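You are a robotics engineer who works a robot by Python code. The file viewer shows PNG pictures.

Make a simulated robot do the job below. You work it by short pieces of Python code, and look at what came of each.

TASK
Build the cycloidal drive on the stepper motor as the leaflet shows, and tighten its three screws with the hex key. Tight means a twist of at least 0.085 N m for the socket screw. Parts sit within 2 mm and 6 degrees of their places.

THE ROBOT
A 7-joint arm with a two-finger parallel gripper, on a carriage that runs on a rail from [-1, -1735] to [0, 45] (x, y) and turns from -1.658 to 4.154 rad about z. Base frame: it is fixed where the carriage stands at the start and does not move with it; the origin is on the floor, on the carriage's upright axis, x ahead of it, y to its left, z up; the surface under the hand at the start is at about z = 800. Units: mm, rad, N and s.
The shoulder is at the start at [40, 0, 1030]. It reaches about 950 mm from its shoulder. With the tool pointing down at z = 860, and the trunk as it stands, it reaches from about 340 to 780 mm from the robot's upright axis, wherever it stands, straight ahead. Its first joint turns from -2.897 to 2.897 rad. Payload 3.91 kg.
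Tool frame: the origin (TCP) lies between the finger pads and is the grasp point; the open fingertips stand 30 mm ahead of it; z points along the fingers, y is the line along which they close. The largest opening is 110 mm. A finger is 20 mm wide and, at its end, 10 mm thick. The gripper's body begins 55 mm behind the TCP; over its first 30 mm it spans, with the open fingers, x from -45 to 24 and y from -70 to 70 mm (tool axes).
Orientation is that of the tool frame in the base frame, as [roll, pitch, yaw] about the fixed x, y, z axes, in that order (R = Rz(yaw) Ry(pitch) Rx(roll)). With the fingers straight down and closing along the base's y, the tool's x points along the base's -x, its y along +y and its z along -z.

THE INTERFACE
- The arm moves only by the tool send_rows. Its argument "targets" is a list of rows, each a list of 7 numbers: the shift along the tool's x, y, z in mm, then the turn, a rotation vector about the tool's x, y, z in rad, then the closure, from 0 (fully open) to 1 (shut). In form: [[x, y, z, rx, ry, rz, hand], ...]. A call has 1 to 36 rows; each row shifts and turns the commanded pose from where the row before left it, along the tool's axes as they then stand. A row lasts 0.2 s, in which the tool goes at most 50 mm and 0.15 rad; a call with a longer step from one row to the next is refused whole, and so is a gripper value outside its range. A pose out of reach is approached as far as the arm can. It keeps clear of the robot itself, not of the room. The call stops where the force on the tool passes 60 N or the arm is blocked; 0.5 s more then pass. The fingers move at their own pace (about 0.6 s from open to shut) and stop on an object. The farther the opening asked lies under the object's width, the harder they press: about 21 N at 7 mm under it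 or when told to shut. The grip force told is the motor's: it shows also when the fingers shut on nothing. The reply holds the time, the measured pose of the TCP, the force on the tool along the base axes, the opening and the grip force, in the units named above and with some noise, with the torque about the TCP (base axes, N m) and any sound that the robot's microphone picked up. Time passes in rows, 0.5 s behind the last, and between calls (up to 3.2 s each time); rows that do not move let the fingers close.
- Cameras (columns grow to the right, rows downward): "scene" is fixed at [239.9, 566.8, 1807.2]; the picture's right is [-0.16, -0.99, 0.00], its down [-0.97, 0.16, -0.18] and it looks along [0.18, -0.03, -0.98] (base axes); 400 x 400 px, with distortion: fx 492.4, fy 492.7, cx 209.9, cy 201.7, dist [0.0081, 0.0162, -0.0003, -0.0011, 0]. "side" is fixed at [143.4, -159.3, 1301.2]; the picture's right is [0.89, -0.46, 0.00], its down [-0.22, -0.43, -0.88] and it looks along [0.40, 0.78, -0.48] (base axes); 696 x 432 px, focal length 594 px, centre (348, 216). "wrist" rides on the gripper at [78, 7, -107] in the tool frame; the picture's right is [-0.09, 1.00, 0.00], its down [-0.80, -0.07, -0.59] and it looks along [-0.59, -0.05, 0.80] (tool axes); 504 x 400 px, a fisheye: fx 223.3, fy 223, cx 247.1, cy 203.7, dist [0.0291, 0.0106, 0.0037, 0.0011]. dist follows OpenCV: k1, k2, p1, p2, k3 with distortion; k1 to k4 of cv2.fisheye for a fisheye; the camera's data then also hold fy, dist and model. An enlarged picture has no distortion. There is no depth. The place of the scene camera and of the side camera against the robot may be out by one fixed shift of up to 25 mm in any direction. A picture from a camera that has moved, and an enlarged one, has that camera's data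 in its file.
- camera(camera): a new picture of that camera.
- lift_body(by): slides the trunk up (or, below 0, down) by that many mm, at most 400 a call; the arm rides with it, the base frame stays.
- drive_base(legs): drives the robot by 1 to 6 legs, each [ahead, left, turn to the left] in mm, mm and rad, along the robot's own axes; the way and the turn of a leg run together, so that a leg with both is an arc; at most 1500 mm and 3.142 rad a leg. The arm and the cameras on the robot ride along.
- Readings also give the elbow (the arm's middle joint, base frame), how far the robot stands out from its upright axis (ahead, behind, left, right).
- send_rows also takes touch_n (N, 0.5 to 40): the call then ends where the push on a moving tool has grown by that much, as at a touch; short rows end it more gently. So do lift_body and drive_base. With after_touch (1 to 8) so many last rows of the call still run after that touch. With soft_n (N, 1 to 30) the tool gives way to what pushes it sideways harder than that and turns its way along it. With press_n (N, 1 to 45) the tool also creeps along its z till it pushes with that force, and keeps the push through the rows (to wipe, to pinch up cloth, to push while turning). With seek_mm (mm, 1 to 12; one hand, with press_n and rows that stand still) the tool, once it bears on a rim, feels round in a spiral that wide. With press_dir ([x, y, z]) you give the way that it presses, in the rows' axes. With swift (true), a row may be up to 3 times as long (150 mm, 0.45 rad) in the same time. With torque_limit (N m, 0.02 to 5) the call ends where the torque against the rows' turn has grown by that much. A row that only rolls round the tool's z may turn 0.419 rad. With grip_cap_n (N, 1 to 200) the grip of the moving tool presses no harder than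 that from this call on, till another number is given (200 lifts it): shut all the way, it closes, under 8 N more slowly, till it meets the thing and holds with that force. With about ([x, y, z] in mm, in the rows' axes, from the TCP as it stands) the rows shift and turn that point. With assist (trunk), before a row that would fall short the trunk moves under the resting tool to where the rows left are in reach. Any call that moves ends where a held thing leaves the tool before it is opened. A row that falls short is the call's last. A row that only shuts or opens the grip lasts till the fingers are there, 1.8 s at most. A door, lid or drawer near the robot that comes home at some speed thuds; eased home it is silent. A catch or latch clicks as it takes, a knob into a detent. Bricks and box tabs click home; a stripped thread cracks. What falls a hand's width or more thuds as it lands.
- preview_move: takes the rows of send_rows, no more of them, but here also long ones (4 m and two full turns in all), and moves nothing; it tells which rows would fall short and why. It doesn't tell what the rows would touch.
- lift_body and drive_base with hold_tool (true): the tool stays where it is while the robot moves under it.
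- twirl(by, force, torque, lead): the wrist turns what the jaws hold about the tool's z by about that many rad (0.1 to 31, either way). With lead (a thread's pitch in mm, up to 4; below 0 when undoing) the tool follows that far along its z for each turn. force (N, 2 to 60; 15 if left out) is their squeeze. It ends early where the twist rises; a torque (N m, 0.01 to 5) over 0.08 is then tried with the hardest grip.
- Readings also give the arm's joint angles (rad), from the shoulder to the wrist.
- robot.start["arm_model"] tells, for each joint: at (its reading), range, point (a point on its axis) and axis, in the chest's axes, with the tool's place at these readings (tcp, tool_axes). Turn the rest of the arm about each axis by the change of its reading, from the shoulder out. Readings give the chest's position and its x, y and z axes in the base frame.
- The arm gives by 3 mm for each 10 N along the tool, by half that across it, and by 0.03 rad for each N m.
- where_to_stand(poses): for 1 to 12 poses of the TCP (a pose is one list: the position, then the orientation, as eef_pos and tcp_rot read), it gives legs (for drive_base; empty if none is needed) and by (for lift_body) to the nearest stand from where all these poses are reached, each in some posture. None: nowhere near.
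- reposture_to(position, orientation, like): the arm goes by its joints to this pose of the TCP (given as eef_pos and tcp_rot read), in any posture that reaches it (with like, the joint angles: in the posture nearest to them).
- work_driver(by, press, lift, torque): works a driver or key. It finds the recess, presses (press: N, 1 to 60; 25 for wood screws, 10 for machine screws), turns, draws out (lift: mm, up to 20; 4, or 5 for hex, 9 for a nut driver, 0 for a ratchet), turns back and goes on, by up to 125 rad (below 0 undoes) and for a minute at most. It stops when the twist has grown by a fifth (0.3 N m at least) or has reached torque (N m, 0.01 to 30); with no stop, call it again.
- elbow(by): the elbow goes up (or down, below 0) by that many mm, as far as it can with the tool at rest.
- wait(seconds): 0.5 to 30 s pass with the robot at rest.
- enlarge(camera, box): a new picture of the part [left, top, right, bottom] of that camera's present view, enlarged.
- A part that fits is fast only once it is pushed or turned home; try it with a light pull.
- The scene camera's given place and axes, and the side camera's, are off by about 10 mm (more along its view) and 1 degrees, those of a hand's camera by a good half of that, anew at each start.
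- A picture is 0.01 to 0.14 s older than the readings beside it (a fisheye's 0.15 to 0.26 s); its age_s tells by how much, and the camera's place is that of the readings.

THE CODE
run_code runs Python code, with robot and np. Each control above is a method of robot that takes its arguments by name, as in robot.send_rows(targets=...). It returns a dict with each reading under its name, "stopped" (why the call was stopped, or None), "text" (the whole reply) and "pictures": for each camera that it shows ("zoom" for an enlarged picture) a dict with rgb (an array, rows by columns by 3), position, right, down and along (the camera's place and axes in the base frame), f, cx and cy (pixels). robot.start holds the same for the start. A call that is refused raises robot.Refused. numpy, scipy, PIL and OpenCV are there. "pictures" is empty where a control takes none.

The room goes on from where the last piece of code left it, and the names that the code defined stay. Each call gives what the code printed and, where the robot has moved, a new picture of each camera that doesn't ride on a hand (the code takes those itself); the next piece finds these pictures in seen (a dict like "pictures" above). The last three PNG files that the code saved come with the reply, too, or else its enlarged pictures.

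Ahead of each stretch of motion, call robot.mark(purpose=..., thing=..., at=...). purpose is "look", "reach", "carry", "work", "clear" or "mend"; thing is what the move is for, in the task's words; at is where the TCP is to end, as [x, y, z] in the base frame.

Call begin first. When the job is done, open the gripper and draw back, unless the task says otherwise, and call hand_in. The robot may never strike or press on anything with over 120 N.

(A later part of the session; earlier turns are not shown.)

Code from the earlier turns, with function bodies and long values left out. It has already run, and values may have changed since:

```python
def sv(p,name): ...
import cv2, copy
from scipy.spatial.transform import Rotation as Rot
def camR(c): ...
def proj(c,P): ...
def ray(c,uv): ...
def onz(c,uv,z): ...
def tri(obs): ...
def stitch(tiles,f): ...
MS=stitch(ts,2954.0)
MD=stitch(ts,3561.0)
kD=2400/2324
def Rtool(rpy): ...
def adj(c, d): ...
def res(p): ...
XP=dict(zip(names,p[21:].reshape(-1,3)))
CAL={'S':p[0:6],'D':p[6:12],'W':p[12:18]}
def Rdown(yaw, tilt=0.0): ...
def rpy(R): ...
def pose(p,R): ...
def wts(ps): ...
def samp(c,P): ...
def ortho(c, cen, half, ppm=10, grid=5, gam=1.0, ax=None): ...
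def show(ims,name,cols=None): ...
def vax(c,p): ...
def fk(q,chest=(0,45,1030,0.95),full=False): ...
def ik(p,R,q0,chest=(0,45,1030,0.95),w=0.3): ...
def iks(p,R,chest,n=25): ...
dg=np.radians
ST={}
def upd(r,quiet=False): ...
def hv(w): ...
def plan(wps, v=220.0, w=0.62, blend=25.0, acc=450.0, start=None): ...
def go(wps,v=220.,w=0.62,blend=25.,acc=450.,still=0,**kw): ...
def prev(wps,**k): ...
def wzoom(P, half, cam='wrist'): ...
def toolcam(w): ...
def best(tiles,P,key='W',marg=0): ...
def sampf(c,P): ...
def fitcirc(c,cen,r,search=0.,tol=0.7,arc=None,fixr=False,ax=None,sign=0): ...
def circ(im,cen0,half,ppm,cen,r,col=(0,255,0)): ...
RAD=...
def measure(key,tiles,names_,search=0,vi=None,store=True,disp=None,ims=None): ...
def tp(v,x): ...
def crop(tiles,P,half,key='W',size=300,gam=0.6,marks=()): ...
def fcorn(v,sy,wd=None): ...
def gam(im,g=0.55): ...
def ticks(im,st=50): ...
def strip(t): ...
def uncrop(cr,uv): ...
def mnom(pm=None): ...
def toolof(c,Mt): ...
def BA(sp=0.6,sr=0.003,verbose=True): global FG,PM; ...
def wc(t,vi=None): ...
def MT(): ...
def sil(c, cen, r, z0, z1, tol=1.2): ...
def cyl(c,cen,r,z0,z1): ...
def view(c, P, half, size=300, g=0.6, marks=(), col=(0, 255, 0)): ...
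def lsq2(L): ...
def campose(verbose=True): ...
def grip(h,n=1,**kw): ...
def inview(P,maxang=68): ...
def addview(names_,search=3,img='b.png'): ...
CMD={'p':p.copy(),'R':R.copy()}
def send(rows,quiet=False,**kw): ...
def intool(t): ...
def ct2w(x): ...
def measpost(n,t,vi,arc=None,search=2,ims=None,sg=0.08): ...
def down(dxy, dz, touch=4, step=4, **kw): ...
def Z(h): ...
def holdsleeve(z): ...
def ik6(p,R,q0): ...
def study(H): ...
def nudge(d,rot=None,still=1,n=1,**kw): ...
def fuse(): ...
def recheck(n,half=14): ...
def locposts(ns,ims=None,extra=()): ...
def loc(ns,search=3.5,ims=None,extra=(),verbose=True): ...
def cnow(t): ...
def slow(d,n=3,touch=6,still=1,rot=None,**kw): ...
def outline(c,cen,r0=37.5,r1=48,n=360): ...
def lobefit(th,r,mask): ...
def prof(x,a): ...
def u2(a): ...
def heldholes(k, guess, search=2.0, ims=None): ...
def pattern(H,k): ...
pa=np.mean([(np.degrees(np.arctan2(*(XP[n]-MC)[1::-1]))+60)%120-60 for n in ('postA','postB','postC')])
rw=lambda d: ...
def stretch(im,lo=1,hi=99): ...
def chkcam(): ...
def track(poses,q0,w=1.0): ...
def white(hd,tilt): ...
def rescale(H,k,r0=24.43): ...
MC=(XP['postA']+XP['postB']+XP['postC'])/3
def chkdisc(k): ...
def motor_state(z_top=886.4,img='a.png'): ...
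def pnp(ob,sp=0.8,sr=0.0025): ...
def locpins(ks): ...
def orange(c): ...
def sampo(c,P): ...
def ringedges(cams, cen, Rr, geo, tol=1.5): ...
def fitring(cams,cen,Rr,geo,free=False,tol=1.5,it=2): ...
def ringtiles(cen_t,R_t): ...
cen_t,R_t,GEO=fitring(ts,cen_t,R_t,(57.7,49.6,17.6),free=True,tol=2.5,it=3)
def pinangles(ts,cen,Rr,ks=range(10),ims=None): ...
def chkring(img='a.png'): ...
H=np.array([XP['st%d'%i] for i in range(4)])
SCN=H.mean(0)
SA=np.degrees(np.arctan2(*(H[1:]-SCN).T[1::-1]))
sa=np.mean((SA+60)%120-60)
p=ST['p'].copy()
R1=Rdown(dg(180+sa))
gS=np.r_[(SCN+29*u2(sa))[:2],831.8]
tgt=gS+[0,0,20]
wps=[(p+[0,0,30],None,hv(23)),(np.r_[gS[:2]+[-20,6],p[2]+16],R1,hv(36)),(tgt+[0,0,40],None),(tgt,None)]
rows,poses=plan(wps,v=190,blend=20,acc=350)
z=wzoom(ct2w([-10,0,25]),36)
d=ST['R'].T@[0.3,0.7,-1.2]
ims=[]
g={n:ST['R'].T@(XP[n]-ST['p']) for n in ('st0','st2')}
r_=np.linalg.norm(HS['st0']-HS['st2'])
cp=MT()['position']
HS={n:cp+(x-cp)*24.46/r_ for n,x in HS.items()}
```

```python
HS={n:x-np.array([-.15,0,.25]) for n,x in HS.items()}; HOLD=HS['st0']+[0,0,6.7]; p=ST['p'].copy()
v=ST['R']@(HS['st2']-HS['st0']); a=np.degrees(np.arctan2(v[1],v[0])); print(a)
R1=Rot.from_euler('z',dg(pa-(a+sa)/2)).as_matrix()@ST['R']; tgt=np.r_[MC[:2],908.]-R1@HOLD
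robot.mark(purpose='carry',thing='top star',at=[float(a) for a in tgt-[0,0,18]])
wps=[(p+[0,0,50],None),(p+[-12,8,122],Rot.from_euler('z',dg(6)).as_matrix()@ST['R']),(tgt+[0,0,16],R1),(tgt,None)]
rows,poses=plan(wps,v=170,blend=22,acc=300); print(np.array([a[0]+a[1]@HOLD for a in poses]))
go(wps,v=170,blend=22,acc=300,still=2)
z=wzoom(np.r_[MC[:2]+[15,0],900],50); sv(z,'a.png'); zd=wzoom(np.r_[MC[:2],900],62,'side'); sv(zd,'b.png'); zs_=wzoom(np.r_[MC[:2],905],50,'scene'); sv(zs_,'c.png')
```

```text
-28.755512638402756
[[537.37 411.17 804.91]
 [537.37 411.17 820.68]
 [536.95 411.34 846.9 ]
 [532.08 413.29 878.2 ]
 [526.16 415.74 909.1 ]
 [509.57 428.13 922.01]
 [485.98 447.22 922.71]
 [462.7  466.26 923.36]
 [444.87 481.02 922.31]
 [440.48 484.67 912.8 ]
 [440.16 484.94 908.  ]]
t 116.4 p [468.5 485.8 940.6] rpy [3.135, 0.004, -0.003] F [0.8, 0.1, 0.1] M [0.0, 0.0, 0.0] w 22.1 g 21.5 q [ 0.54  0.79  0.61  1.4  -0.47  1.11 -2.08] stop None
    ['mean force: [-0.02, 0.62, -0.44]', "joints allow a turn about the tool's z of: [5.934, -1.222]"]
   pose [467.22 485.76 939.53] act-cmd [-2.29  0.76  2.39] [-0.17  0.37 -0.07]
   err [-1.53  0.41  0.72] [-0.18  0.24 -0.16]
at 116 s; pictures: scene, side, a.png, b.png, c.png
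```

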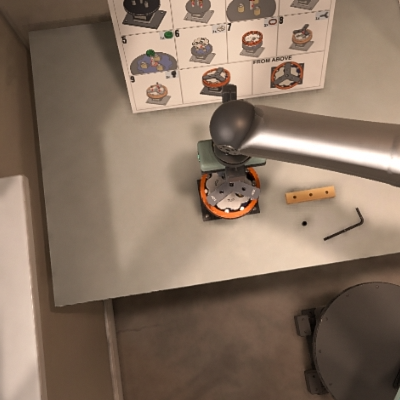

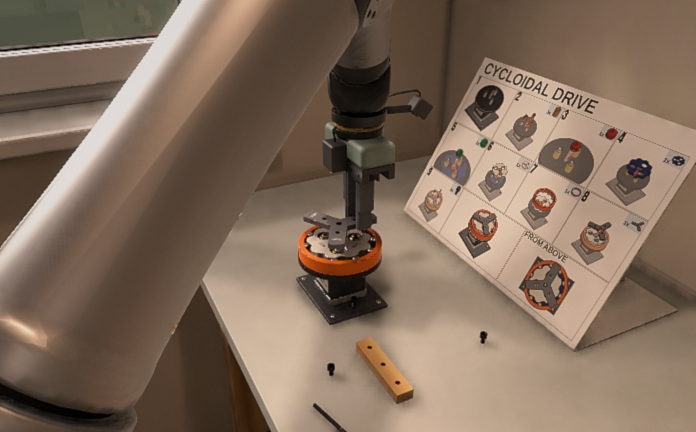

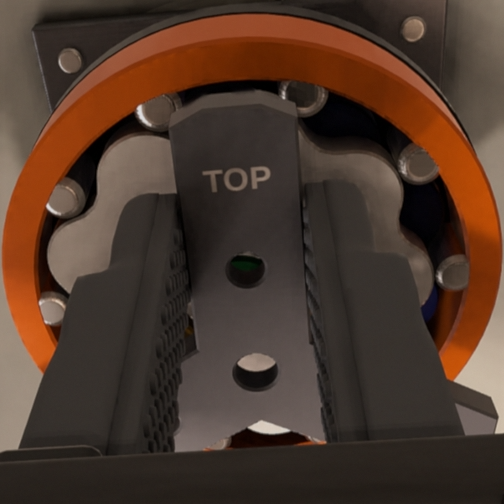

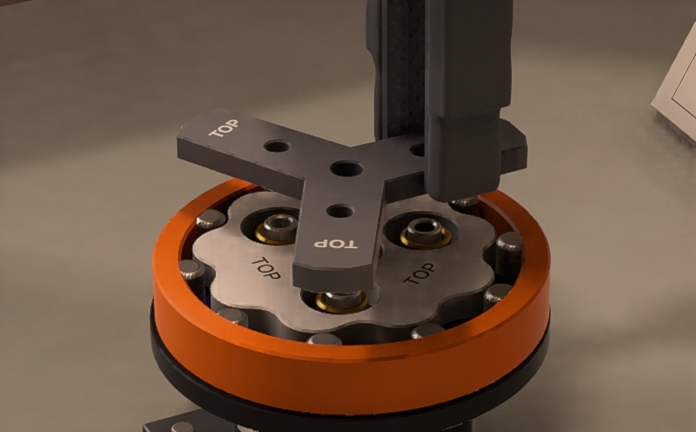

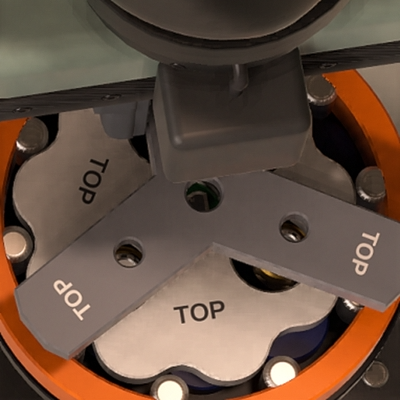

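```python
def chkstar(zg,names_=('c','A','C'),img='a.png',search=2.5):
    c1=adj(wzoom(np.r_[MC[:2],zg],42,'scene'),CAL['S']); c2=adj(wzoom(np.r_[MC[:2],zg],42,'side'),CAL['D']); out={}; ims=[]
    for n in names_:
        P=np.r_[(MC if n=='c' else XP['post'+n])[:2],zg]; r0=4.45 if n=='c' else 3.45; ob=[]
        for c in (c1,c2):
            ce,r_,rms=fitcirc(c,P,r0,search if c is c1 else search+2,0.4); ob.append((c,proj(c,ce)[0])); ims.append(circ(ortho(c,ce,7,9,0,0.7),ce,7,9,ce,r_))
        Q,e=tri(ob); out[n]=Q; print('  ',n,Q-P,np.round(e,2))
    show(ims,img,8); ds=np.array([(out[n]-(MC if n=='c' else XP['post'+n]))[:2] for n in out]); ps=np.array([((MC if n=='c' else XP['post'+n])-MC)[:2] for n in out])
    A=np.zeros((2*len(ps),3)); A[0::2,0]=1; A[1::2,1]=1; A[0::2,2]=-ps[:,1]; A[1::2,2]=ps[:,0]; x=np.linalg.lstsq(A,ds.ravel(),rcond=None)[0]
    print('star offset',x[:2],'turn',np.degrees(x[2]).round(2),'z of rims',np.mean([q[2] for q in out.values()]).round(2)); return x
fuse(); print(ct2w(HS['st0'])-MC); x=chkstar(ct2w(HS['st0'])[2])
```

```text
[-0.96  0.46 26.06]
   c [-1.06 -0.28 -0.38] [0.45 0.45]
   A [-0.66 -0.37 -0.19] [0.06 0.06]
   C [-1.11 -0.23 -0.41] [0.54 0.54]
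star offset [-0.94 -0.21] turn 0.56 z of rims 915.73
at 116 s; pictures: a.png
```

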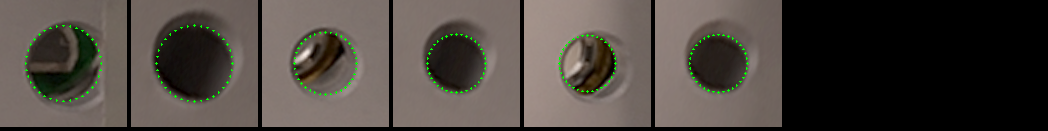

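```python
cS=adj(MS,CAL['S']); cD=adj(MD,CAL['D'])
def labelshift(c,cref,zt,arm,ims=None):
    a0=arm-pa+sa; P0_=np.r_[SCN[:2],807.1]+43*u2(a0); P1=np.r_[MC[:2],zt]+43*u2(arm)
    T=ortho(cref,P0_,(4.5,8),10,0,1,(u2(a0),u2(a0+90))).mean(2).astype(np.float32); I=ortho(c,P1,(8.5,12),10,0,1,(u2(arm),u2(arm+90))).mean(2).astype(np.float32)
    M=cv2.matchTemplate(I,T,cv2.TM_CCOEFF_NORMED); y,x=np.unravel_index(M.argmax(),M.shape); y=np.clip(y,1,M.shape[0]-2); x=np.clip(x,1,M.shape[1]-2)
    fx=x+.5*(M[y,x-1]-M[y,x+1])/(M[y,x-1]-2*M[y,x]+M[y,x+1]); fy=y+.5*(M[y-1,x]-M[y+1,x])/(M[y-1,x]-2*M[y,x]+M[y+1,x])
    return P1+(fx/10-4)*u2(arm)-(fy/10-4)*u2(arm+90),P1,M.max()
def chkstar(zt,arms=(120,240)):
    c1=adj(wzoom(np.r_[MC[:2],zt],58,'scene'),CAL['S']); c2=adj(wzoom(np.r_[MC[:2],zt],55,'side'),CAL['D']); ds=[];ps=[]
    for arm in arms:
        q1,P1,m1=labelshift(c1,cS,zt,arm+pa); q2,_,m2=labelshift(c2,cS,zt,arm+pa); Q,e=tri([(c1,proj(c1,q1)[0]),(c2,proj(c2,q2)[0])]); print('  ',arm,Q-P1,np.round(e,2),round(m1,2),round(m2,2)); ds.append(Q-P1); ps.append(P1-MC)
    ds=np.array(ds); ps=np.array(ps); A=np.zeros((2*len(ps),3)); A[0::2,0]=1; A[1::2,1]=1; A[0::2,2]=-ps[:,1]; A[1::2,2]=ps[:,0]; x=np.linalg.lstsq(A,ds[:,:2].ravel(),rcond=None)[0]
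    print('star offset',x[:2],'turn',np.degrees(x[2]).round(2),'top z',(zt+ds[:,2].mean()).round(2)); return x,zt+ds[:,2].mean()
x,zt=chkstar(916.2)
```

```text
120 [-1.02 -0.56  0.38] [0.01 0.01] 0.99 0.97
   240 [-1.03 -0.44  0.38] [0.01 0.01] 0.97 0.94
star offset [-1.02 -0.5 ] turn -0.01 top z 916.58
at 116 s; pictures: 863_zoom.png, 864_zoom.png
```

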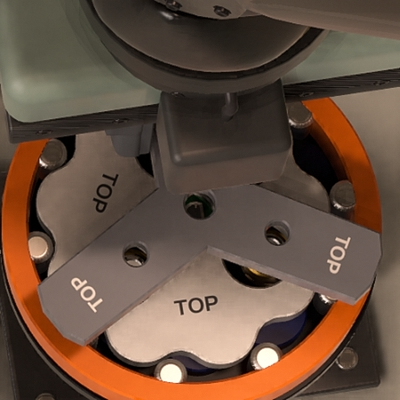

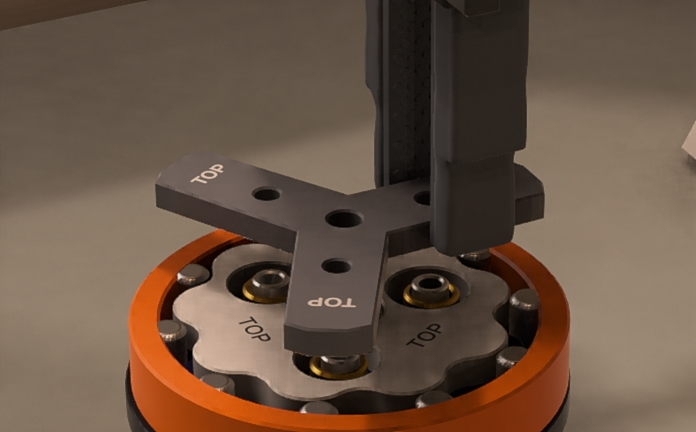

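```python
slow([0.8,0.3,-7.0],n=3)
x,zt=chkstar(zt-7); show([np.zeros((8,8,3),np.uint8)],'a.png')
```

```text
t 117.5 p [469.2 486.7 931.9] rpy [3.135, 0.004, -0.003] F [0.1, 1.1, -0.8] M [-0.02, 0.0, -0.01] w 22.1 g 20.7 q [ 0.53  0.8   0.61  1.39 -0.48  1.1  -2.08] stop None
    ["joints allow a turn about the tool's z of: [5.934, -1.222]"]
   pose [468.43 485.56 932.53] act-cmd [-1.92  0.24  2.38] [-0.09  0.37 -0.04]
   120 [ 0.65  0.76 -0.63] [0.02 0.02] 0.99 0.98
   240 [ 0.61  0.91 -0.65] [0.03 0.03] 0.97 0.95
star offset [0.63 0.82] turn -0.02 top z 908.94
at 118 s; pictures: scene, side, a.png
```

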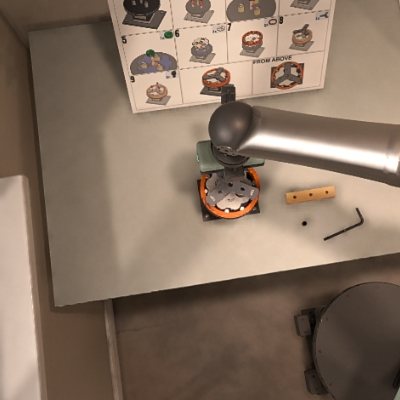

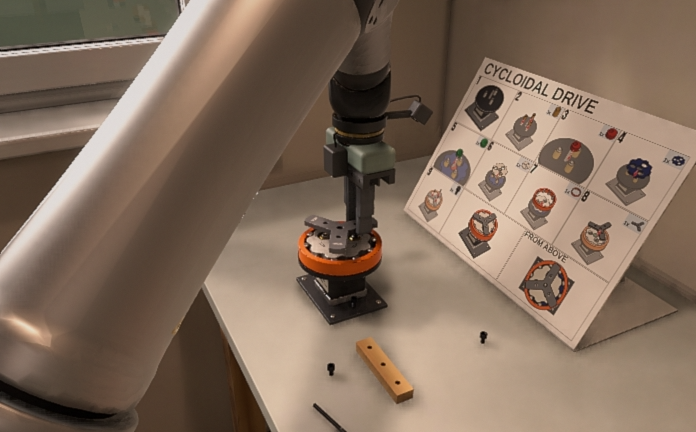

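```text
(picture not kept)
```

```python
send([rw([-0.2,-0.5,-0.5])]+[rw([0,0,-2.6])]*5+[Z(1.0)],touch_n=4)
x,zt=chkstar(897.2); zd=wzoom(np.r_[MC[:2],890],62,'side'); sv(zd,'b.png'); zs_=wzoom(np.r_[MC[:2],897],32,'scene'); sv(zs_,'c.png')
```

```text
t 119.1 p [468.5 484.5 920.5] rpy [3.135, 0.004, -0.003] F [-0.2, -0.8, 3.1] M [-0.04, 0.0, 0.02] w 22.1 g 21.3 q [ 0.53  0.81  0.6   1.41 -0.49  1.08 -2.07] stop None
    ["joints allow a turn about the tool's z of: [5.934, -1.222]"]
   pose [467.63 484.69 920.65] act-cmd [-2.6  -0.16  4.  ] [-0.18  0.32 -0.1 ]
   120 [ 0.08 -0.27 -0.37] [0.02 0.02] 0.99 0.98
   240 [ 0.02 -0.11 -0.4 ] [0. 0.] 0.97 0.96
star offset [ 0.05 -0.2 ] turn -0.05 top z 896.82
at 119 s; pictures: scene, side, b.png, c.png
```

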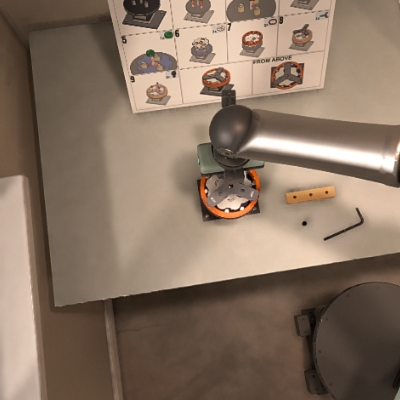

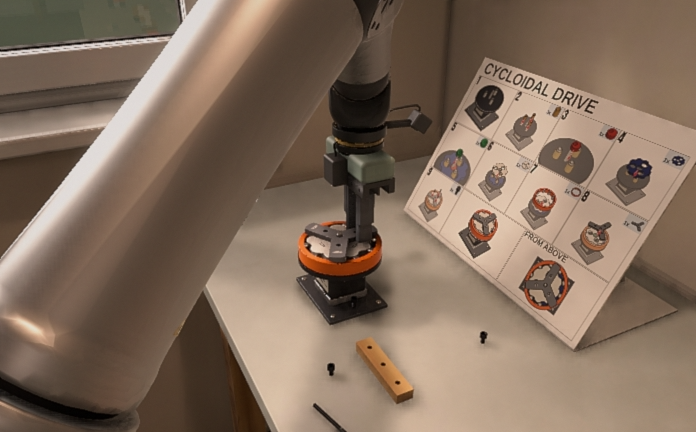

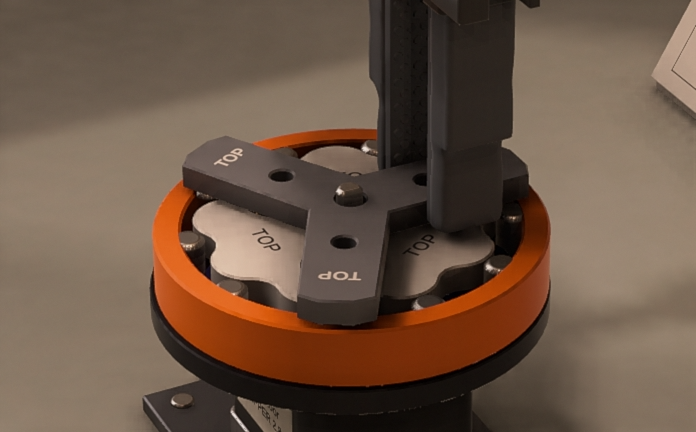

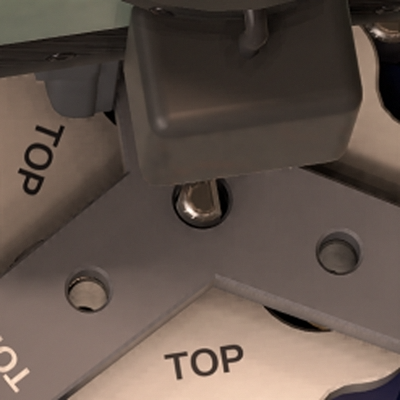

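```python
for n in ('scr1','scr2'):
    c1,c2=recheck(n,10); ce,r_,rms=fitcirc(cS,XP[n]-[0,0,.4],4.8,1.5,0.4,sign=1); l=sil(cD,ce,4.8,810,813.5); l2=sil(cD,ce,2.9,802.5,805); l3=sil(c2,ce,4.8,810,813.5); print(n,XP[n],ce,r_,rms,l[1]-l[0]@ce[:2],l[2],l2[1]-l2[0]@ce[:2],l2[2],'now',l3[1]-l3[0]@ce[:2]); XP[n][:2]=ce[:2]
c3=adj(wzoom([441,446,812],20,'side'),CAL['D']); sv(c3,'b.png')
def prof_img(c,P,z0,g=0.5):
    ax=vax(c,P); im=ortho(c,np.r_[P[:2],z0+8],(8,13),20,1,g,ax); return im
show([prof_img(cD,XP['scr1'],800),prof_img(cD,XP['scr2'],800)],'a.png')
print(onz(cD,np.array([1127,803])*kD,819.8),onz(cD,np.array([1128,862])*kD,805))
```

```text
scr1 [357.6  340.19 814.78] [357.85 340.02 814.38] 4.817716712276763 0.040239314809045655 -0.044999999999987494 4.785000000000001 -0.12000000000000455 2.9000000000000012 now 0.030000000000001137
scr2 [556.48 305.76 814.77] [556.97 305.52 814.37] 4.863510570939853 0.04429407143581957 -0.15000000000000568 4.770000000000001 -0.21000000000000796 2.870000000000001 now -0.044999999999987494
[440.05 441.32 819.8 ] [438.77 438.23 805.  ]
at 119 s; pictures: b.png, a.png
```

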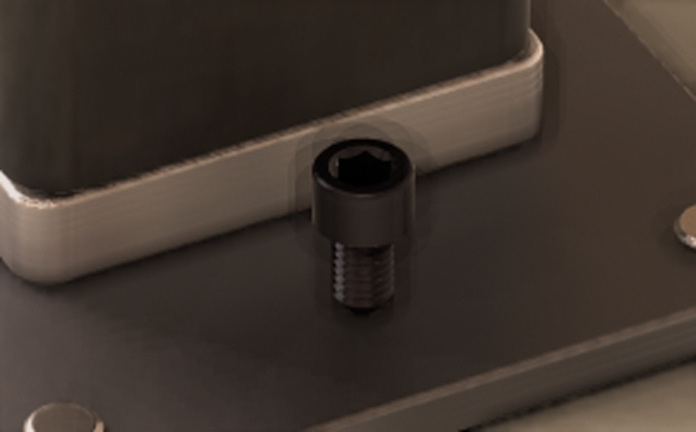

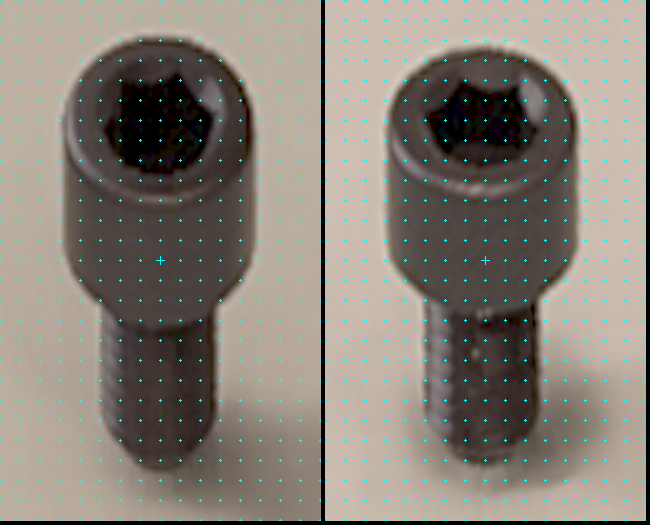

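```python
fuse(); p=ST['p'].copy()
robot.mark(purpose='clear',thing='top star',at=[float(a) for a in p+[0,0,30]])
R1=Rdown(dg(150)); gK=np.r_[XP['scr2'][:2],841.0]; tgt=gK+[0,0,16]
wps=[(p+[0,0,30],None,hv(30)),(np.r_[gK[:2]+[-28,55],p[2]+18],Rdown(dg(158)),hv(24)),(tgt+[0,0,40],R1),(tgt,None)]
rows,poses=plan(wps,v=200,blend=20,acc=350); print(np.array([np.r_[a[0]+30*a[1][:,2],110*(1-r_[6])] for a,r_ in zip(poses,rows)]))
rows[2][6]=hv(30)
robot.mark(purpose='reach',thing='first screw',at=[float(a) for a in gK])
send([Z(hv(30))]*2+rows+[Z(hv(24))]*2)
x,zt=chkstar(896.9,(0,120,240))
def headfit(P,t=None,c=None,hd=None):
    ce,r_,rms=fitcirc(c,P,4.8,3.5,0.35,arc=(hd-85,hd+85),fixr=True,sign=1); return ce,rms
fuse(); z=wzoom(XP['scr2']-[0,0,5],16); c=wc(z); P=np.r_[XP['scr2'][:2],814.5]; ce,rms=headfit(P,c=c,hd=150); print(ce-P,rms)
pnp([(z,P,proj(c,ce)[0],0.08)]); print('err',ST['p']-tgt)
show([view(cnow(z),P-[0,0,5],13,400,0.6,[cyl(c,P,4.8,809,814.5),cyl(c,P,2.9,800,800.5)])],'a.png')
```

```text
[[467.94 484.38 897.48  30.  ]
 [468.88 482.47 915.88  30.  ]
 [482.05 455.74 917.8   24.  ]
 [499.53 420.26 914.36  24.  ]
 [517.02 384.77 910.92  24.  ]
 [533.69 351.25 901.45  24.  ]
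 [548.66 321.85 879.34  24.  ]
 [556.89 305.68 854.55  24.  ]
 [556.97 305.52 833.91  24.  ]
 [556.97 305.52 827.    24.  ]]
t 122.3 p [560.1 306.5 855.4] rpy [-3.139, -0.002, -0.52] F [-0.1, 0.2, 1.0] M [-0.01, -0.03, 0.0] w 24.2 g 0.1 q [ 0.79  0.82  0.44  1.54 -0.42  0.87 -1.92] stop None
    ['mean force: [0.0, -0.16, 0.0]', "joints allow a turn about the tool's z of: [5.934, -1.396]"]
   pose [560.1  305.43 854.73] act-cmd [ 0.44 -0.61  1.67] [-0.03  0.11  0.2 ]
   0 [-0.06 -0.25 -0.18] [0. 0.] 0.99 0.98
   120 [-1.42  0.14  1.8 ] [1.13 1.13] 0.99 0.07
   240 [-0.   -0.11 -0.26] [0. 0.] 0.97 0.95
star offset [-0.49 -0.07] turn 0.43 top z 897.35
[ 0.03 -1.16  0.  ] 0.0066223155629289605
   pnp [-0.04 -0.06 -0.01] [-0.75  0.47  0.09] res 0.1
err [ 3.21  0.93 -2.01]
at 122 s; pictures: scene, side, a.png
```

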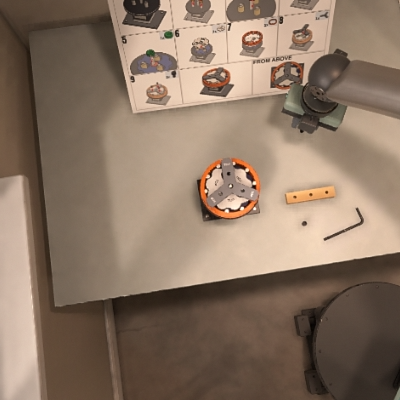

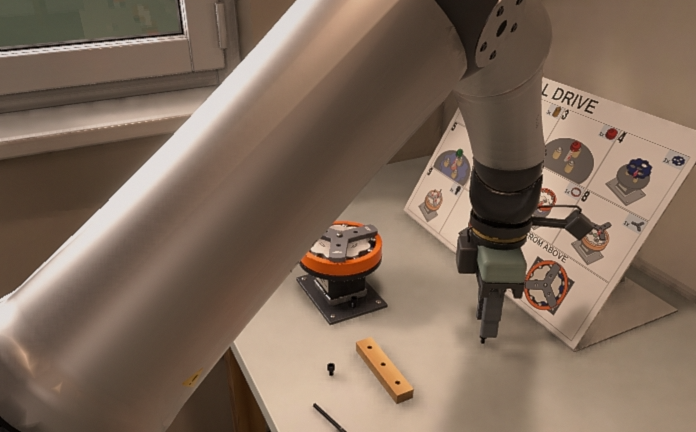

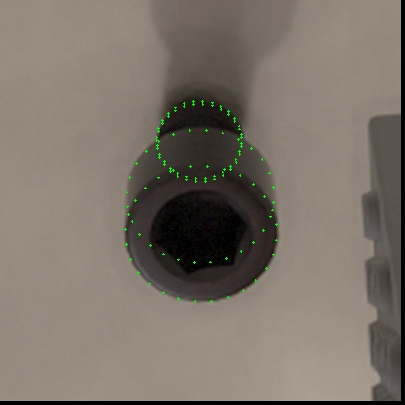

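```python
def locscrew(P,hd,img='a.png'):
    fuse(); pf=ST['p'].copy(); z=wzoom(P-[0,0,5],16); c=wc(z); ce,rms=headfit(P,c=c,hd=hd)
    cp,_=toolof(wc(ST['w']),MT()); d=ray(c,proj(c,ce))[0]
    # hand camera ray fixes two directions, the mean of both readings the third
    sh=P-ce; along=(pf-cp-sh)@d; ST['p']=cp+sh+along*d; ST['n']=np.r_[0,0,0,camR(wc(z)).T@(sh+along*d)]
    x=ST['R'].T@(P-ST['p']); print('   head rim in tool',x,'rms',round(rms,3),'tips z',ct2w([0,0,30])[2].round(2))
    zd=adj(wzoom(P,22,'side'),CAL['D']); w_=ST['r']['width']/2+.9
    mk=[cyl(c,P,4.8,P[2]-5.5,P[2]),[ct2w([a,b,30]) for a in(-9.6,9.6) for b in (-w_,w_,-w_-3,w_+3)]]
    show([view(cnow(z),P-[0,0,5],15,360,0.6,mk),view(zd,P,20,360,0.6,mk)],img); return x
ST['h']=hv(20); slow(gK-ST['p']-[0,0,0.5],n=3)
x=locscrew(P,150)
```

```text
t 123.3 p [557.5 304.9 841.3] rpy [-3.139, -0.002, -0.52] F [0.3, 0.0, 0.8] M [0.0, 0.0, -0.02] w 20.0 g 0.1 q [ 0.81  0.84  0.45  1.56 -0.45  0.84 -1.9 ] stop None
    ["joints allow a turn about the tool's z of: [5.934, -1.396]"]
   pose [556.3  304.55 841.52] act-cmd [-0.18 -0.55  2.96] [0.07 0.12 0.16]
   head rim in tool [ 0.    0.81 27.17] rms 0.006 tips z 811.67
at 123 s; pictures: scene, side, a.png
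```

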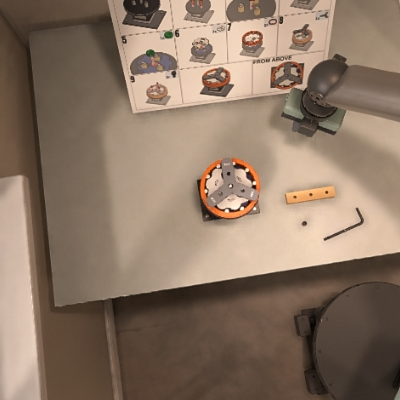

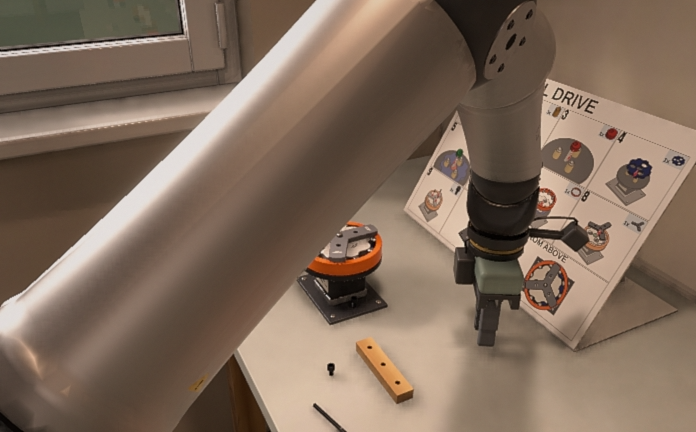

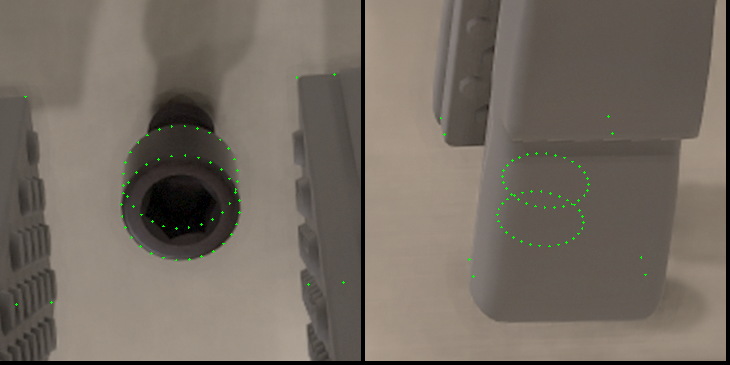

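```python
send([[0.3,0.4,0,0,0,0,hv(16)],Z(hv(12.5)),Z(hv(9)),Z(1.0),Z(1.0)])
fuse(); z=wzoom(ct2w([0,0,31]),13); c=intool(z)
def heldscrew(c,zr,img='a.png',g=(0,0)):
    ax=(np.array([-1.,0,0]),np.array([0,1.,0])); ce,r_,rms=fitcirc(c,[g[0],g[1],zr],4.8,2.0,0.35,arc=(-55,55),fixr=True,sign=1,ax=ax)
    tip,_,rms2=fitcirc(c,[ce[0],ce[1],zr+14.2],2.9,0,1.0,arc=(130,230),fixr=True,sign=1,ax=ax); print('   rim',ce,rms,'shank end',tip,rms2)
    ring=lambda p_,r:[p_+r*np.array([np.cos(a),np.sin(a),0]) for a in np.linspace(0,6.28,28)]
    show([view(c,ce+[0,0,6],12,420,0.55,[ring(ce,4.8),ring(ce+[0,0,5.5],4.8),ring(ce+[0,0,14.2],2.9)])],img); return ce,tip
ce,tip=heldscrew(c,26.2)
```

```text
t 124.9 p [557.5 304.9 841.3] rpy [-3.139, -0.002, -0.52] F [0.3, 0.0, -0.2] M [0.0, 0.02, -0.02] w 9.2 g 20.4 q [ 0.81  0.84  0.45  1.56 -0.45  0.84 -1.9 ] stop None
    ['mean force: [0.08, -0.17, 0.42]', "joints allow a turn about the tool's z of: [5.934, -1.396]"]
   pose [556.3  304.45 841.52] act-cmd [-0.23 -0.16  2.96] [0.07 0.12 0.16]
   rim [-0.48  0.14 26.2 ] 0.0048109659760920236 shank end [-0.38  0.23 40.4 ] 0.09473833640660714
at 125 s; pictures: scene, side, a.png
```

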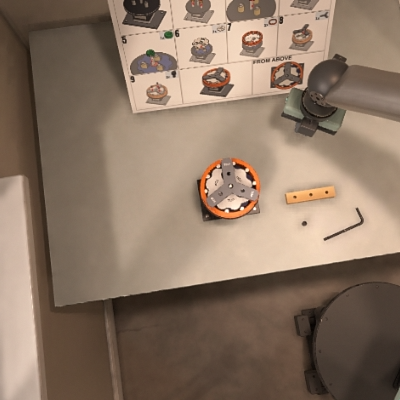

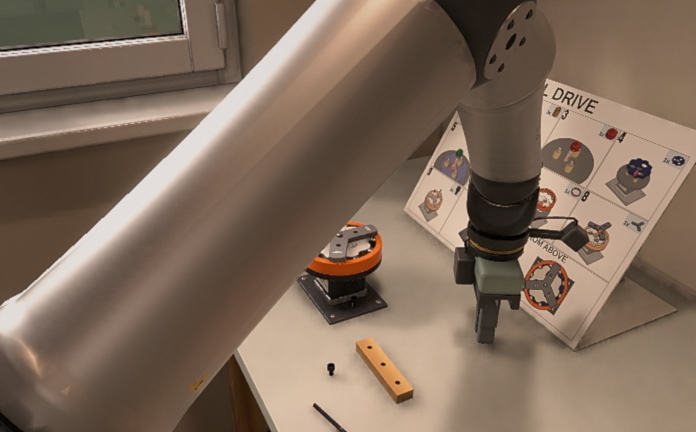

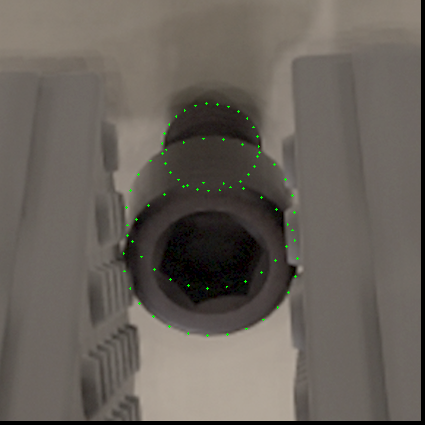

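```python
HOLD=np.array([-0.4,0.2,40.7]); p=ST['p'].copy(); R1=Rdown(dg(150)); HO={k:np.r_[XP['post'+k][:2]+[0,-0.15],896.8] for k in 'ABC'}; HO['c']=np.r_[MC[:2]+[0,-.15],896.8]
tgt=HO['B']+[0,0,8]-R1@HOLD
robot.mark(purpose='carry',thing='first screw',at=[float(a) for a in tgt-[0,0,15]])
wps=[(p+[-3,6,55],R1),(tgt+[35,-70,16],None),(tgt+[0,0,14],None),(tgt,None)]
print(np.array([a[0]+a[1]@HOLD for a in plan(wps,v=200,blend=22,acc=350)[1]]))
go(wps,v=200,blend=22,acc=350,still=2)
z=wzoom(HO['B'],26); sv(z,'a.png'); zd=wzoom(HO['B']+[0,0,4],24,'side'); sv(zd,'b.png')
```

```text
[[556.19 305.53 807.52]
 [555.03 307.73 827.96]
 [550.52 316.39 858.13]
 [535.06 346.33 877.98]
 [519.17 377.09 897.21]
 [503.25 407.93 916.08]
 [485.99 442.21 920.02]
 [470.8  472.59 918.91]
 [465.13 483.92 910.68]
 [464.68 484.83 904.8 ]]
t 127.4 p [465.5 486.2 946.6] rpy [-3.139, -0.002, -0.52] F [-0.3, 0.7, 1.3] M [0.0, 0.0, 0.0] w 9.2 g 21.2 q [ 0.48  0.74  0.51  1.41 -0.39  1.08 -1.61] stop None
    ['mean force: [0.03, -0.14, -0.45]', "joints allow a turn about the tool's z of: [5.411, -1.745]"]
   pose [463.66 485.66 946.7 ] act-cmd [-1.35  0.7   4.22] [0.05 0.04 0.44]
   err [-1.47  0.86  1.2 ] [ 0.06 -0.08  0.29]
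at 127 s; pictures: scene, side, a.png, b.png
```

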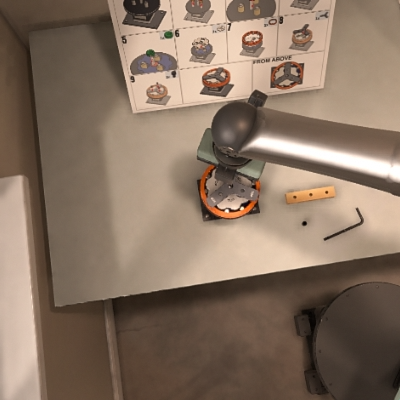

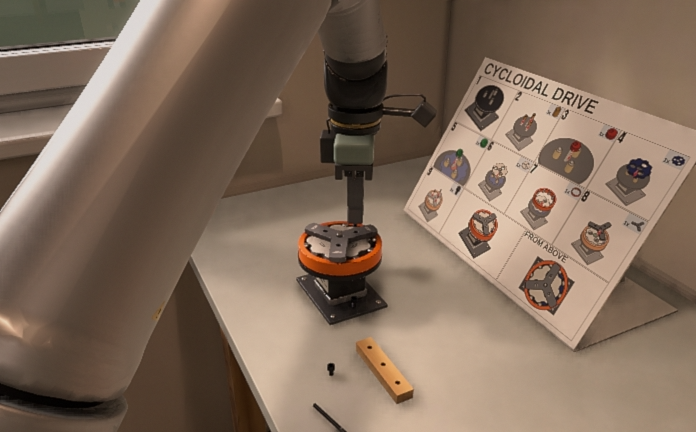

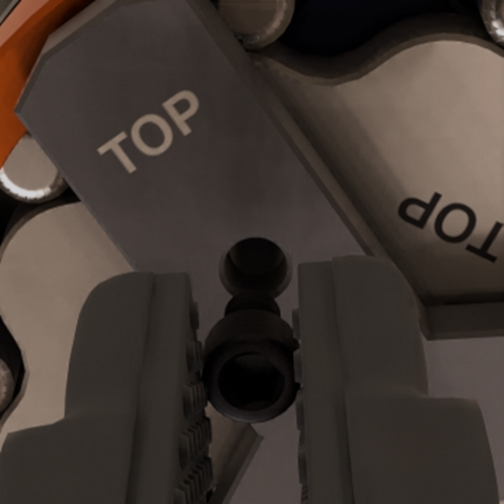

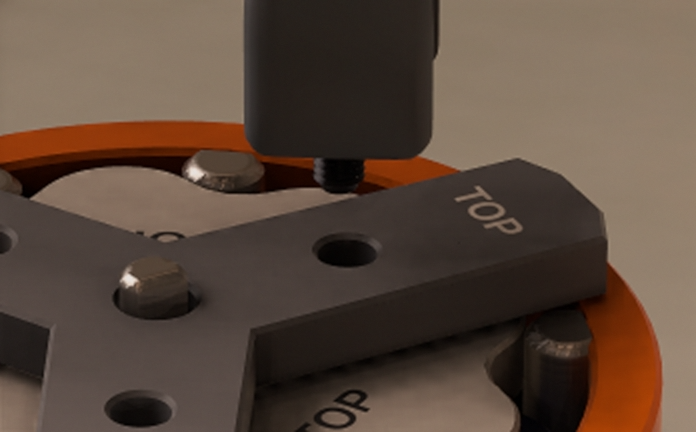

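```python
def scroff(k,tip_t,img='a.png',zs=(1.8,3.3),rs=2.9):
    fuse(); H_=HO[k]-[0,0,.5]; z=wzoom(H_,13); c=wc(z); hd=np.degrees(np.arctan2(-ST['R'][1,0],-ST['R'][0,0]))
    ce,r_,rms=fitcirc(c,H_,3.42,3,0.35,arc=(hd+85,hd+275),fixr=True,sign=1); cp,cR=toolof(wc(ST['w']),MT()); tipw=cp+cR@tip_t
    a1,_=vax(c,ce); o1=a1[:2]@(tipw-ce)[:2]; full=(tipw-ce)
    zd=adj(wzoom(H_+[0,0,3],20,'side'),CAL['D']); c2,r2,rms2=fitcirc(zd,H_,3.35,1.0,0.35,sign=1); tip=H_+full; tip[2]=ct2w(tip_t)[2]
    l=sil(zd,tip,rs,tip[2]+zs[0],tip[2]+zs[1],1.6); o2=l[1]-l[0]@c2[:2]; off=np.linalg.solve(np.array([a1[:2],l[0]]),[o1,o2])
    print('   offset',off,'(wrist alone',full[:2],') tip above star',round(tip[2]-896.8,1),'shank r',round(l[2],2),'rms',round(rms,2),round(rms2,2),'hole in side',(c2-H_)[:2])
    T=np.r_[c2[:2]+off,tip[2]]
    show([view(c,ce+[0,0,2],11,330,0.6,[cyl(c,ce,3.42,ce[2],ce[2])]),view(zd,c2+[0,0,3],11,330,0.6,[cyl(zd,c2,3.35,c2[2],c2[2]),cyl(zd,T,rs,T[2]+1,T[2]+3)])],img); return off,tip[2]-896.8
off,hgt=scroff('B',HOLD,'a.png')
```

```text
offset [-0.12  0.61] (wrist alone [-0.54  0.89] ) tip above star 9.2 shank r 2.31 rms 0.0 0.06 hole in side [ 0.01 -0.64]
at 127 s; pictures: a.png
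```

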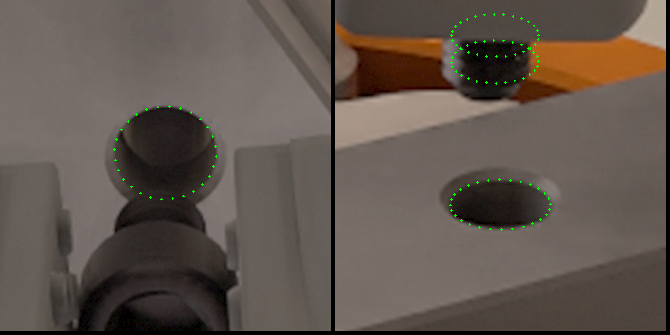

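```python
slow([0.3,-0.55,-7.0],n=3)
off,hgt=scroff('B',HOLD,'a.png',zs=(2.5,3.3))
```

```text
t 128.4 p [465.6 485.5 938.8] rpy [-3.139, -0.002, -0.52] F [0.5, -0.6, 0.0] M [0.0, -0.01, 0.02] w 9.2 g 20.5 q [ 0.48  0.75  0.51  1.42 -0.39  1.07 -1.61] stop None
    ["joints allow a turn about the tool's z of: [5.411, -1.745]"]
   pose [463.9  485.03 937.99] act-cmd [-1.41  0.63  2.51] [ 0.12 -0.02  0.41]
   offset [0.04 0.9 ] (wrist alone [-0.43  1.22] ) tip above star 0.9 shank r 2.1 rms 0.02 0.08 hole in side [ 0.   -0.49]
at 128 s; pictures: scene, side, a.png
```

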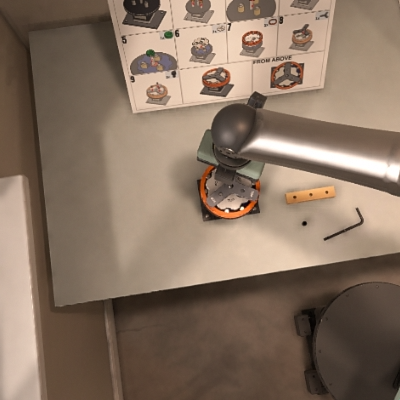

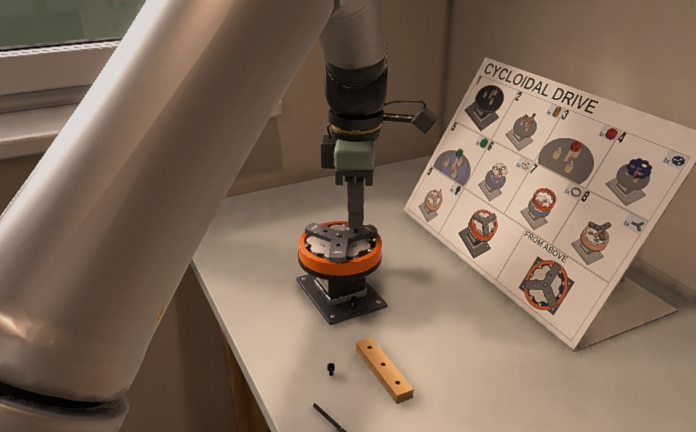

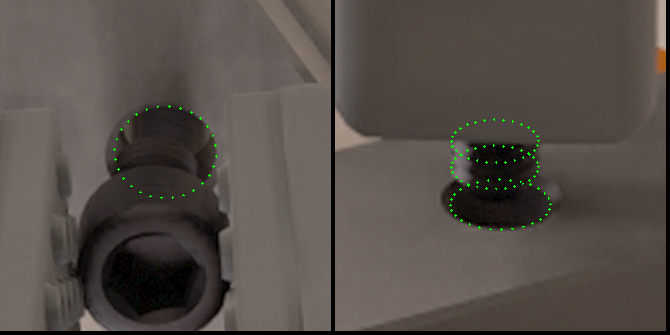

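```python
send([rw([0.1,-0.75,0]),Z(1.0)]+[rw([0,0,-2.0])]*5+[Z(1.0)],touch_n=4); fuse(); print('tip',ct2w(HOLD)-HO['B'],'tips z',ct2w([0,0,30])[2])
z=wzoom(HO['B'],26); sv(z,'a.png'); x,zt=chkstar(896.9,(120,240)); zd=wzoom(HO['B']+[0,0,4],24,'side'); sv(zd,'b.png')
ce,tip=heldscrew(intool(wzoom(ct2w([0,0,31]),13)),26.2,'c.png')
```

```text
t 130.2 p [465.7 483.3 932.7] rpy [-3.138, -0.004, -0.52] F [2.2, 0.8, 0.5] M [-0.01, -0.09, 0.0] w 8.3 g 20.4 q [ 0.48  0.76  0.5   1.43 -0.4   1.05 -1.61] stop stopped in row 6: the force on the tool changed by as much as was asked; the commanded pose now lies on the row's line, as far along as the tool got
    ["joints allow a turn about the tool's z of: [5.411, -1.745]", "stopped in row 6: the force on the tool changed by as much as was asked; the commanded pose now lies on the row's line, as far along as the tool got"]
   pose [464.8  484.32 933.11] act-cmd [-0.6   0.69  7.63] [ 0.23 -0.25  0.32]
tip [ 0.36 -0.89 -4.59] tips z 902.9078704446205
   120 [ 0.06 -0.27 -0.15] [0.02 0.02] 0.98 0.98
   240 [-0.   -0.11 -0.26] [0. 0.] 0.97 0.95
star offset [ 0.03 -0.21] turn -0.04 top z 896.69
   rim [-1.96  0.14 26.2 ] 0.03638525695480204 shank end [-2.62  0.25 40.4 ] 0.06377769872642275
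at 130 s; pictures: scene, side, a.png, b.png, c.png
```

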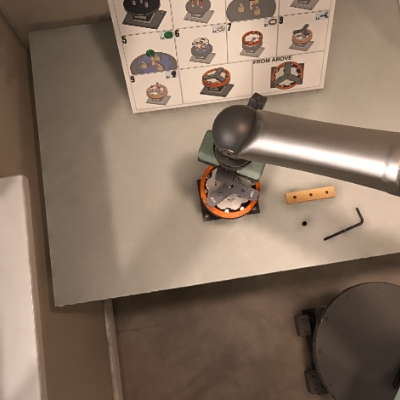

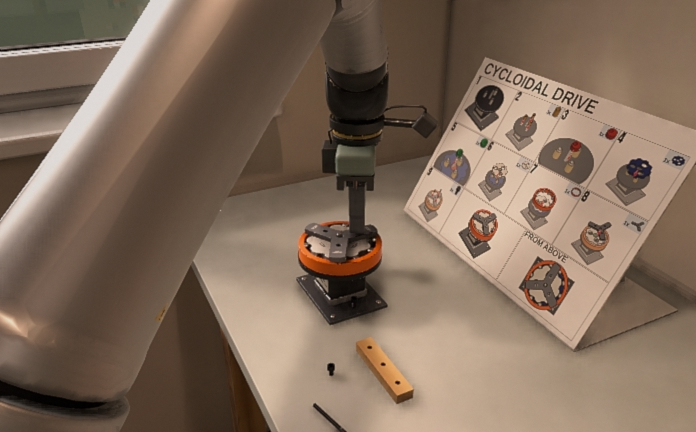

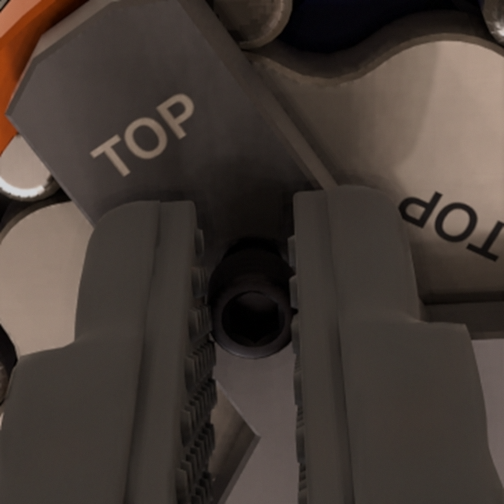

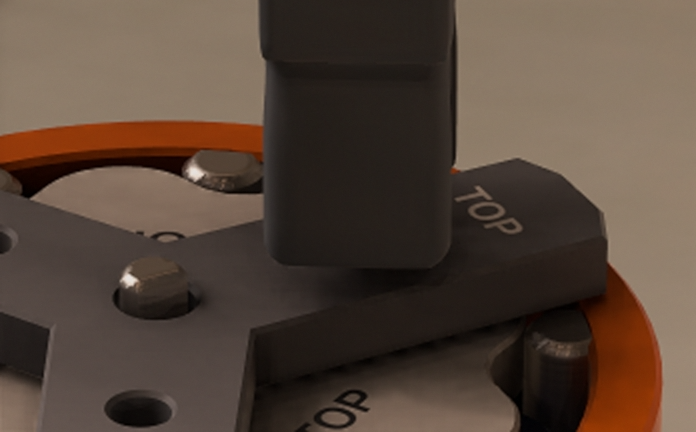

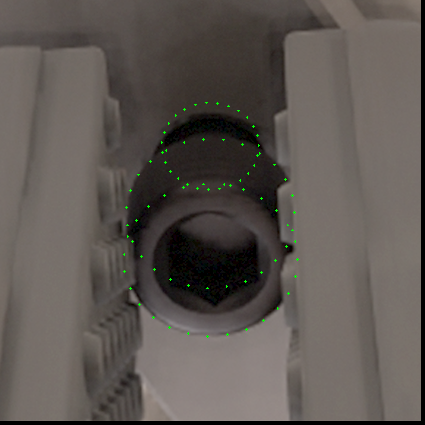

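```python
send([Z(hv(17))]*3); CMD['p']=ST['p']-np.array([-1.2,0.4,3.0])
def sidez(P,c,img=None):
    # lower edge of the near finger in the side camera -> height of the fingertips
    pass
fuse(); z=wzoom(HO['B']+[0,0,5],13); c=wc(z); P=HO['B']+[0,0,7.6]; ce,rms=headfit(P,c=c,hd=150); print(ce-P,rms)
x=locscrew(P,150,'a.png'); sv(z,'b.png')
```

```text
t 131.2 p [465.3 483.5 932.6] rpy [3.139, 0.0, -0.52] F [0.6, 0.4, 0.1] M [0.01, 0.02, 0.0] w 17.6 g 0.1 q [ 0.47  0.76  0.5   1.42 -0.39  1.06 -1.61] stop None
    ['mean force: [0.68, -0.03, 0.09]', "joints allow a turn about the tool's z of: [5.411, -1.745]"]
   pose [464.31 486.34 932.88] act-cmd [-1.08  2.71  7.4 ] [-0.1   0.13  0.29]
[-2.64  2.86  0.  ] 0.07157621842712761
   head rim in tool [-2.09 -0.05 27.5 ] rms 0.102 tips z 901.9
at 131 s; pictures: scene, side, a.png, b.png
```

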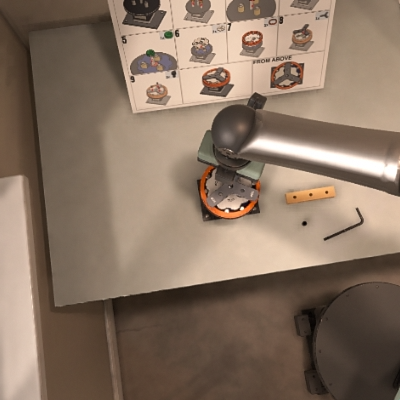

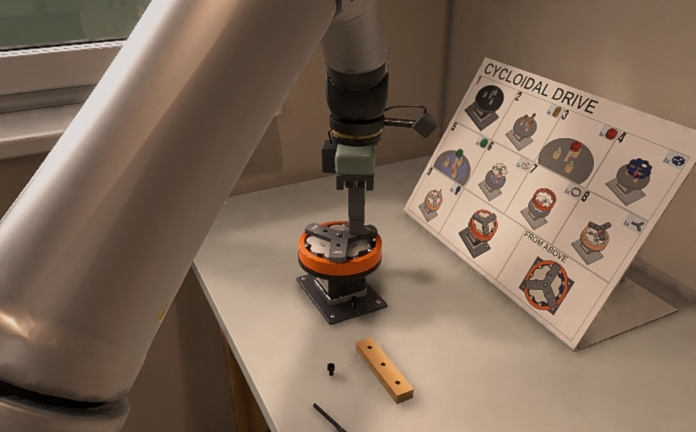

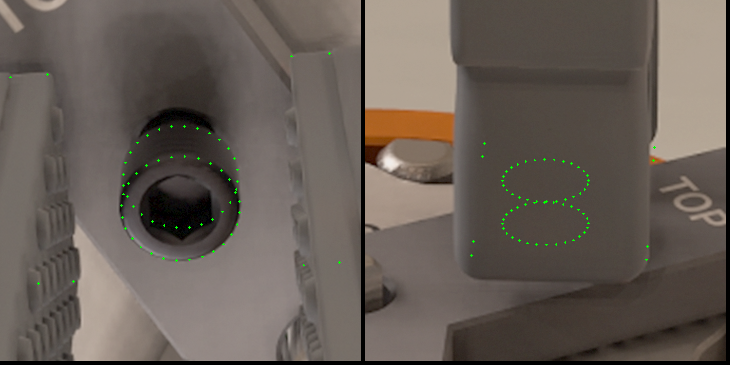

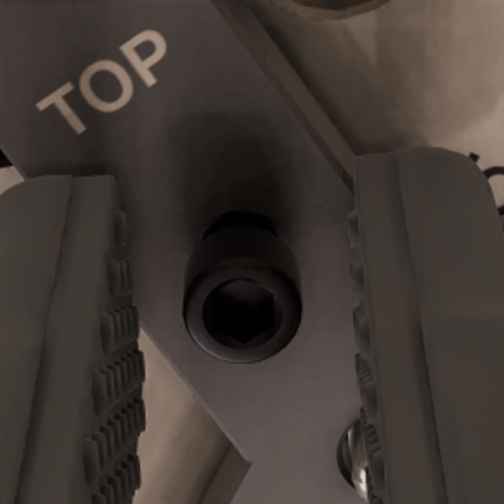

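```python
SOFF=np.array([0.0,-0.2,0])   # star's centre minus MC
def locstar(arms=(0,),verbose=True):
    fuse(); Rr=Rot.from_euler('z',dg(18.2)).as_matrix(); c_t=ST['R'].T@(np.r_[MC[:2]+[.5,0],869.7]-ST['p']); ts=ringtiles(c_t,ST['R'].T@Rr)
    c3,R3,_=fitring(ts,c_t,ST['R'].T@Rr,GEO,tol=3,it=3); z_=869.7-(ST['R']@c3)[2]; pf=ST['p'].copy(); ST['p'][2]=z_
    sh=[]
    for arm in arms:
        Pl=np.r_[MC[:2],896.8]+43*u2(arm+pa)
        if not inview(Pl): continue
        t=wzoom(Pl,16); Mt=MT(); c={**t,'position':ST['p']+ST['R']@Mt['position']}; c['right'],c['down'],c['along']=(ST['R']@camR(Mt)).T
        q,P1,m=labelshift(c,cS,896.8,arm+pa)
        if m>0.85: sh.append(P1+SOFF-q)
        else: print('   label',arm,'poor',m)
    if sh: ST['p']=ST['p']+np.mean(sh,0)*[1,1,0]
    if verbose: print('   tool',ST['p'],'minus readings',ST['p']-pf,'ring centre',(ct2w(c3)-MC)[:2],'tips z',ct2w([0,0,30])[2].round(2))
    return ST['p']
def tcam(t):
    Mt=MT(); c={**t,'position':ST['p']+ST['R']@Mt['position']}; c['right'],c['down'],c['along']=(ST['R']@camR(Mt)).T; return c
locstar((0,))
c=tcam(z); P=HO['B']+[0,0,7.6]; ce,r_,rms=fitcirc(c,P,4.8,2.5,0.35,arc=(60,240),fixr=True,sign=1); print('head rim at z 904.4:',ce-P,rms,'hole in tool',ST['R'].T@(HO['B']-ST['p']))
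show([view(c,P-[0,0,3],10,440,0.5,[cyl(c,P,4.8,898.8,904.4),cyl(c,P,3.95,896.8,896.8)])],'a.png')
```

```text
ring fit n 128 med 0.046 geo [57.7  49.49 17.95]
   tool [465.75 484.46 932.11] minus readings [-0.15  0.81 -0.14] ring centre [0.72 0.28] tips z 902.11
head rim at z 904.4: [-0.88  0.81  0.  ] 0.06292232598580158 hole in tool [-1.11  0.12 35.31]
at 131 s; pictures: a.png
```

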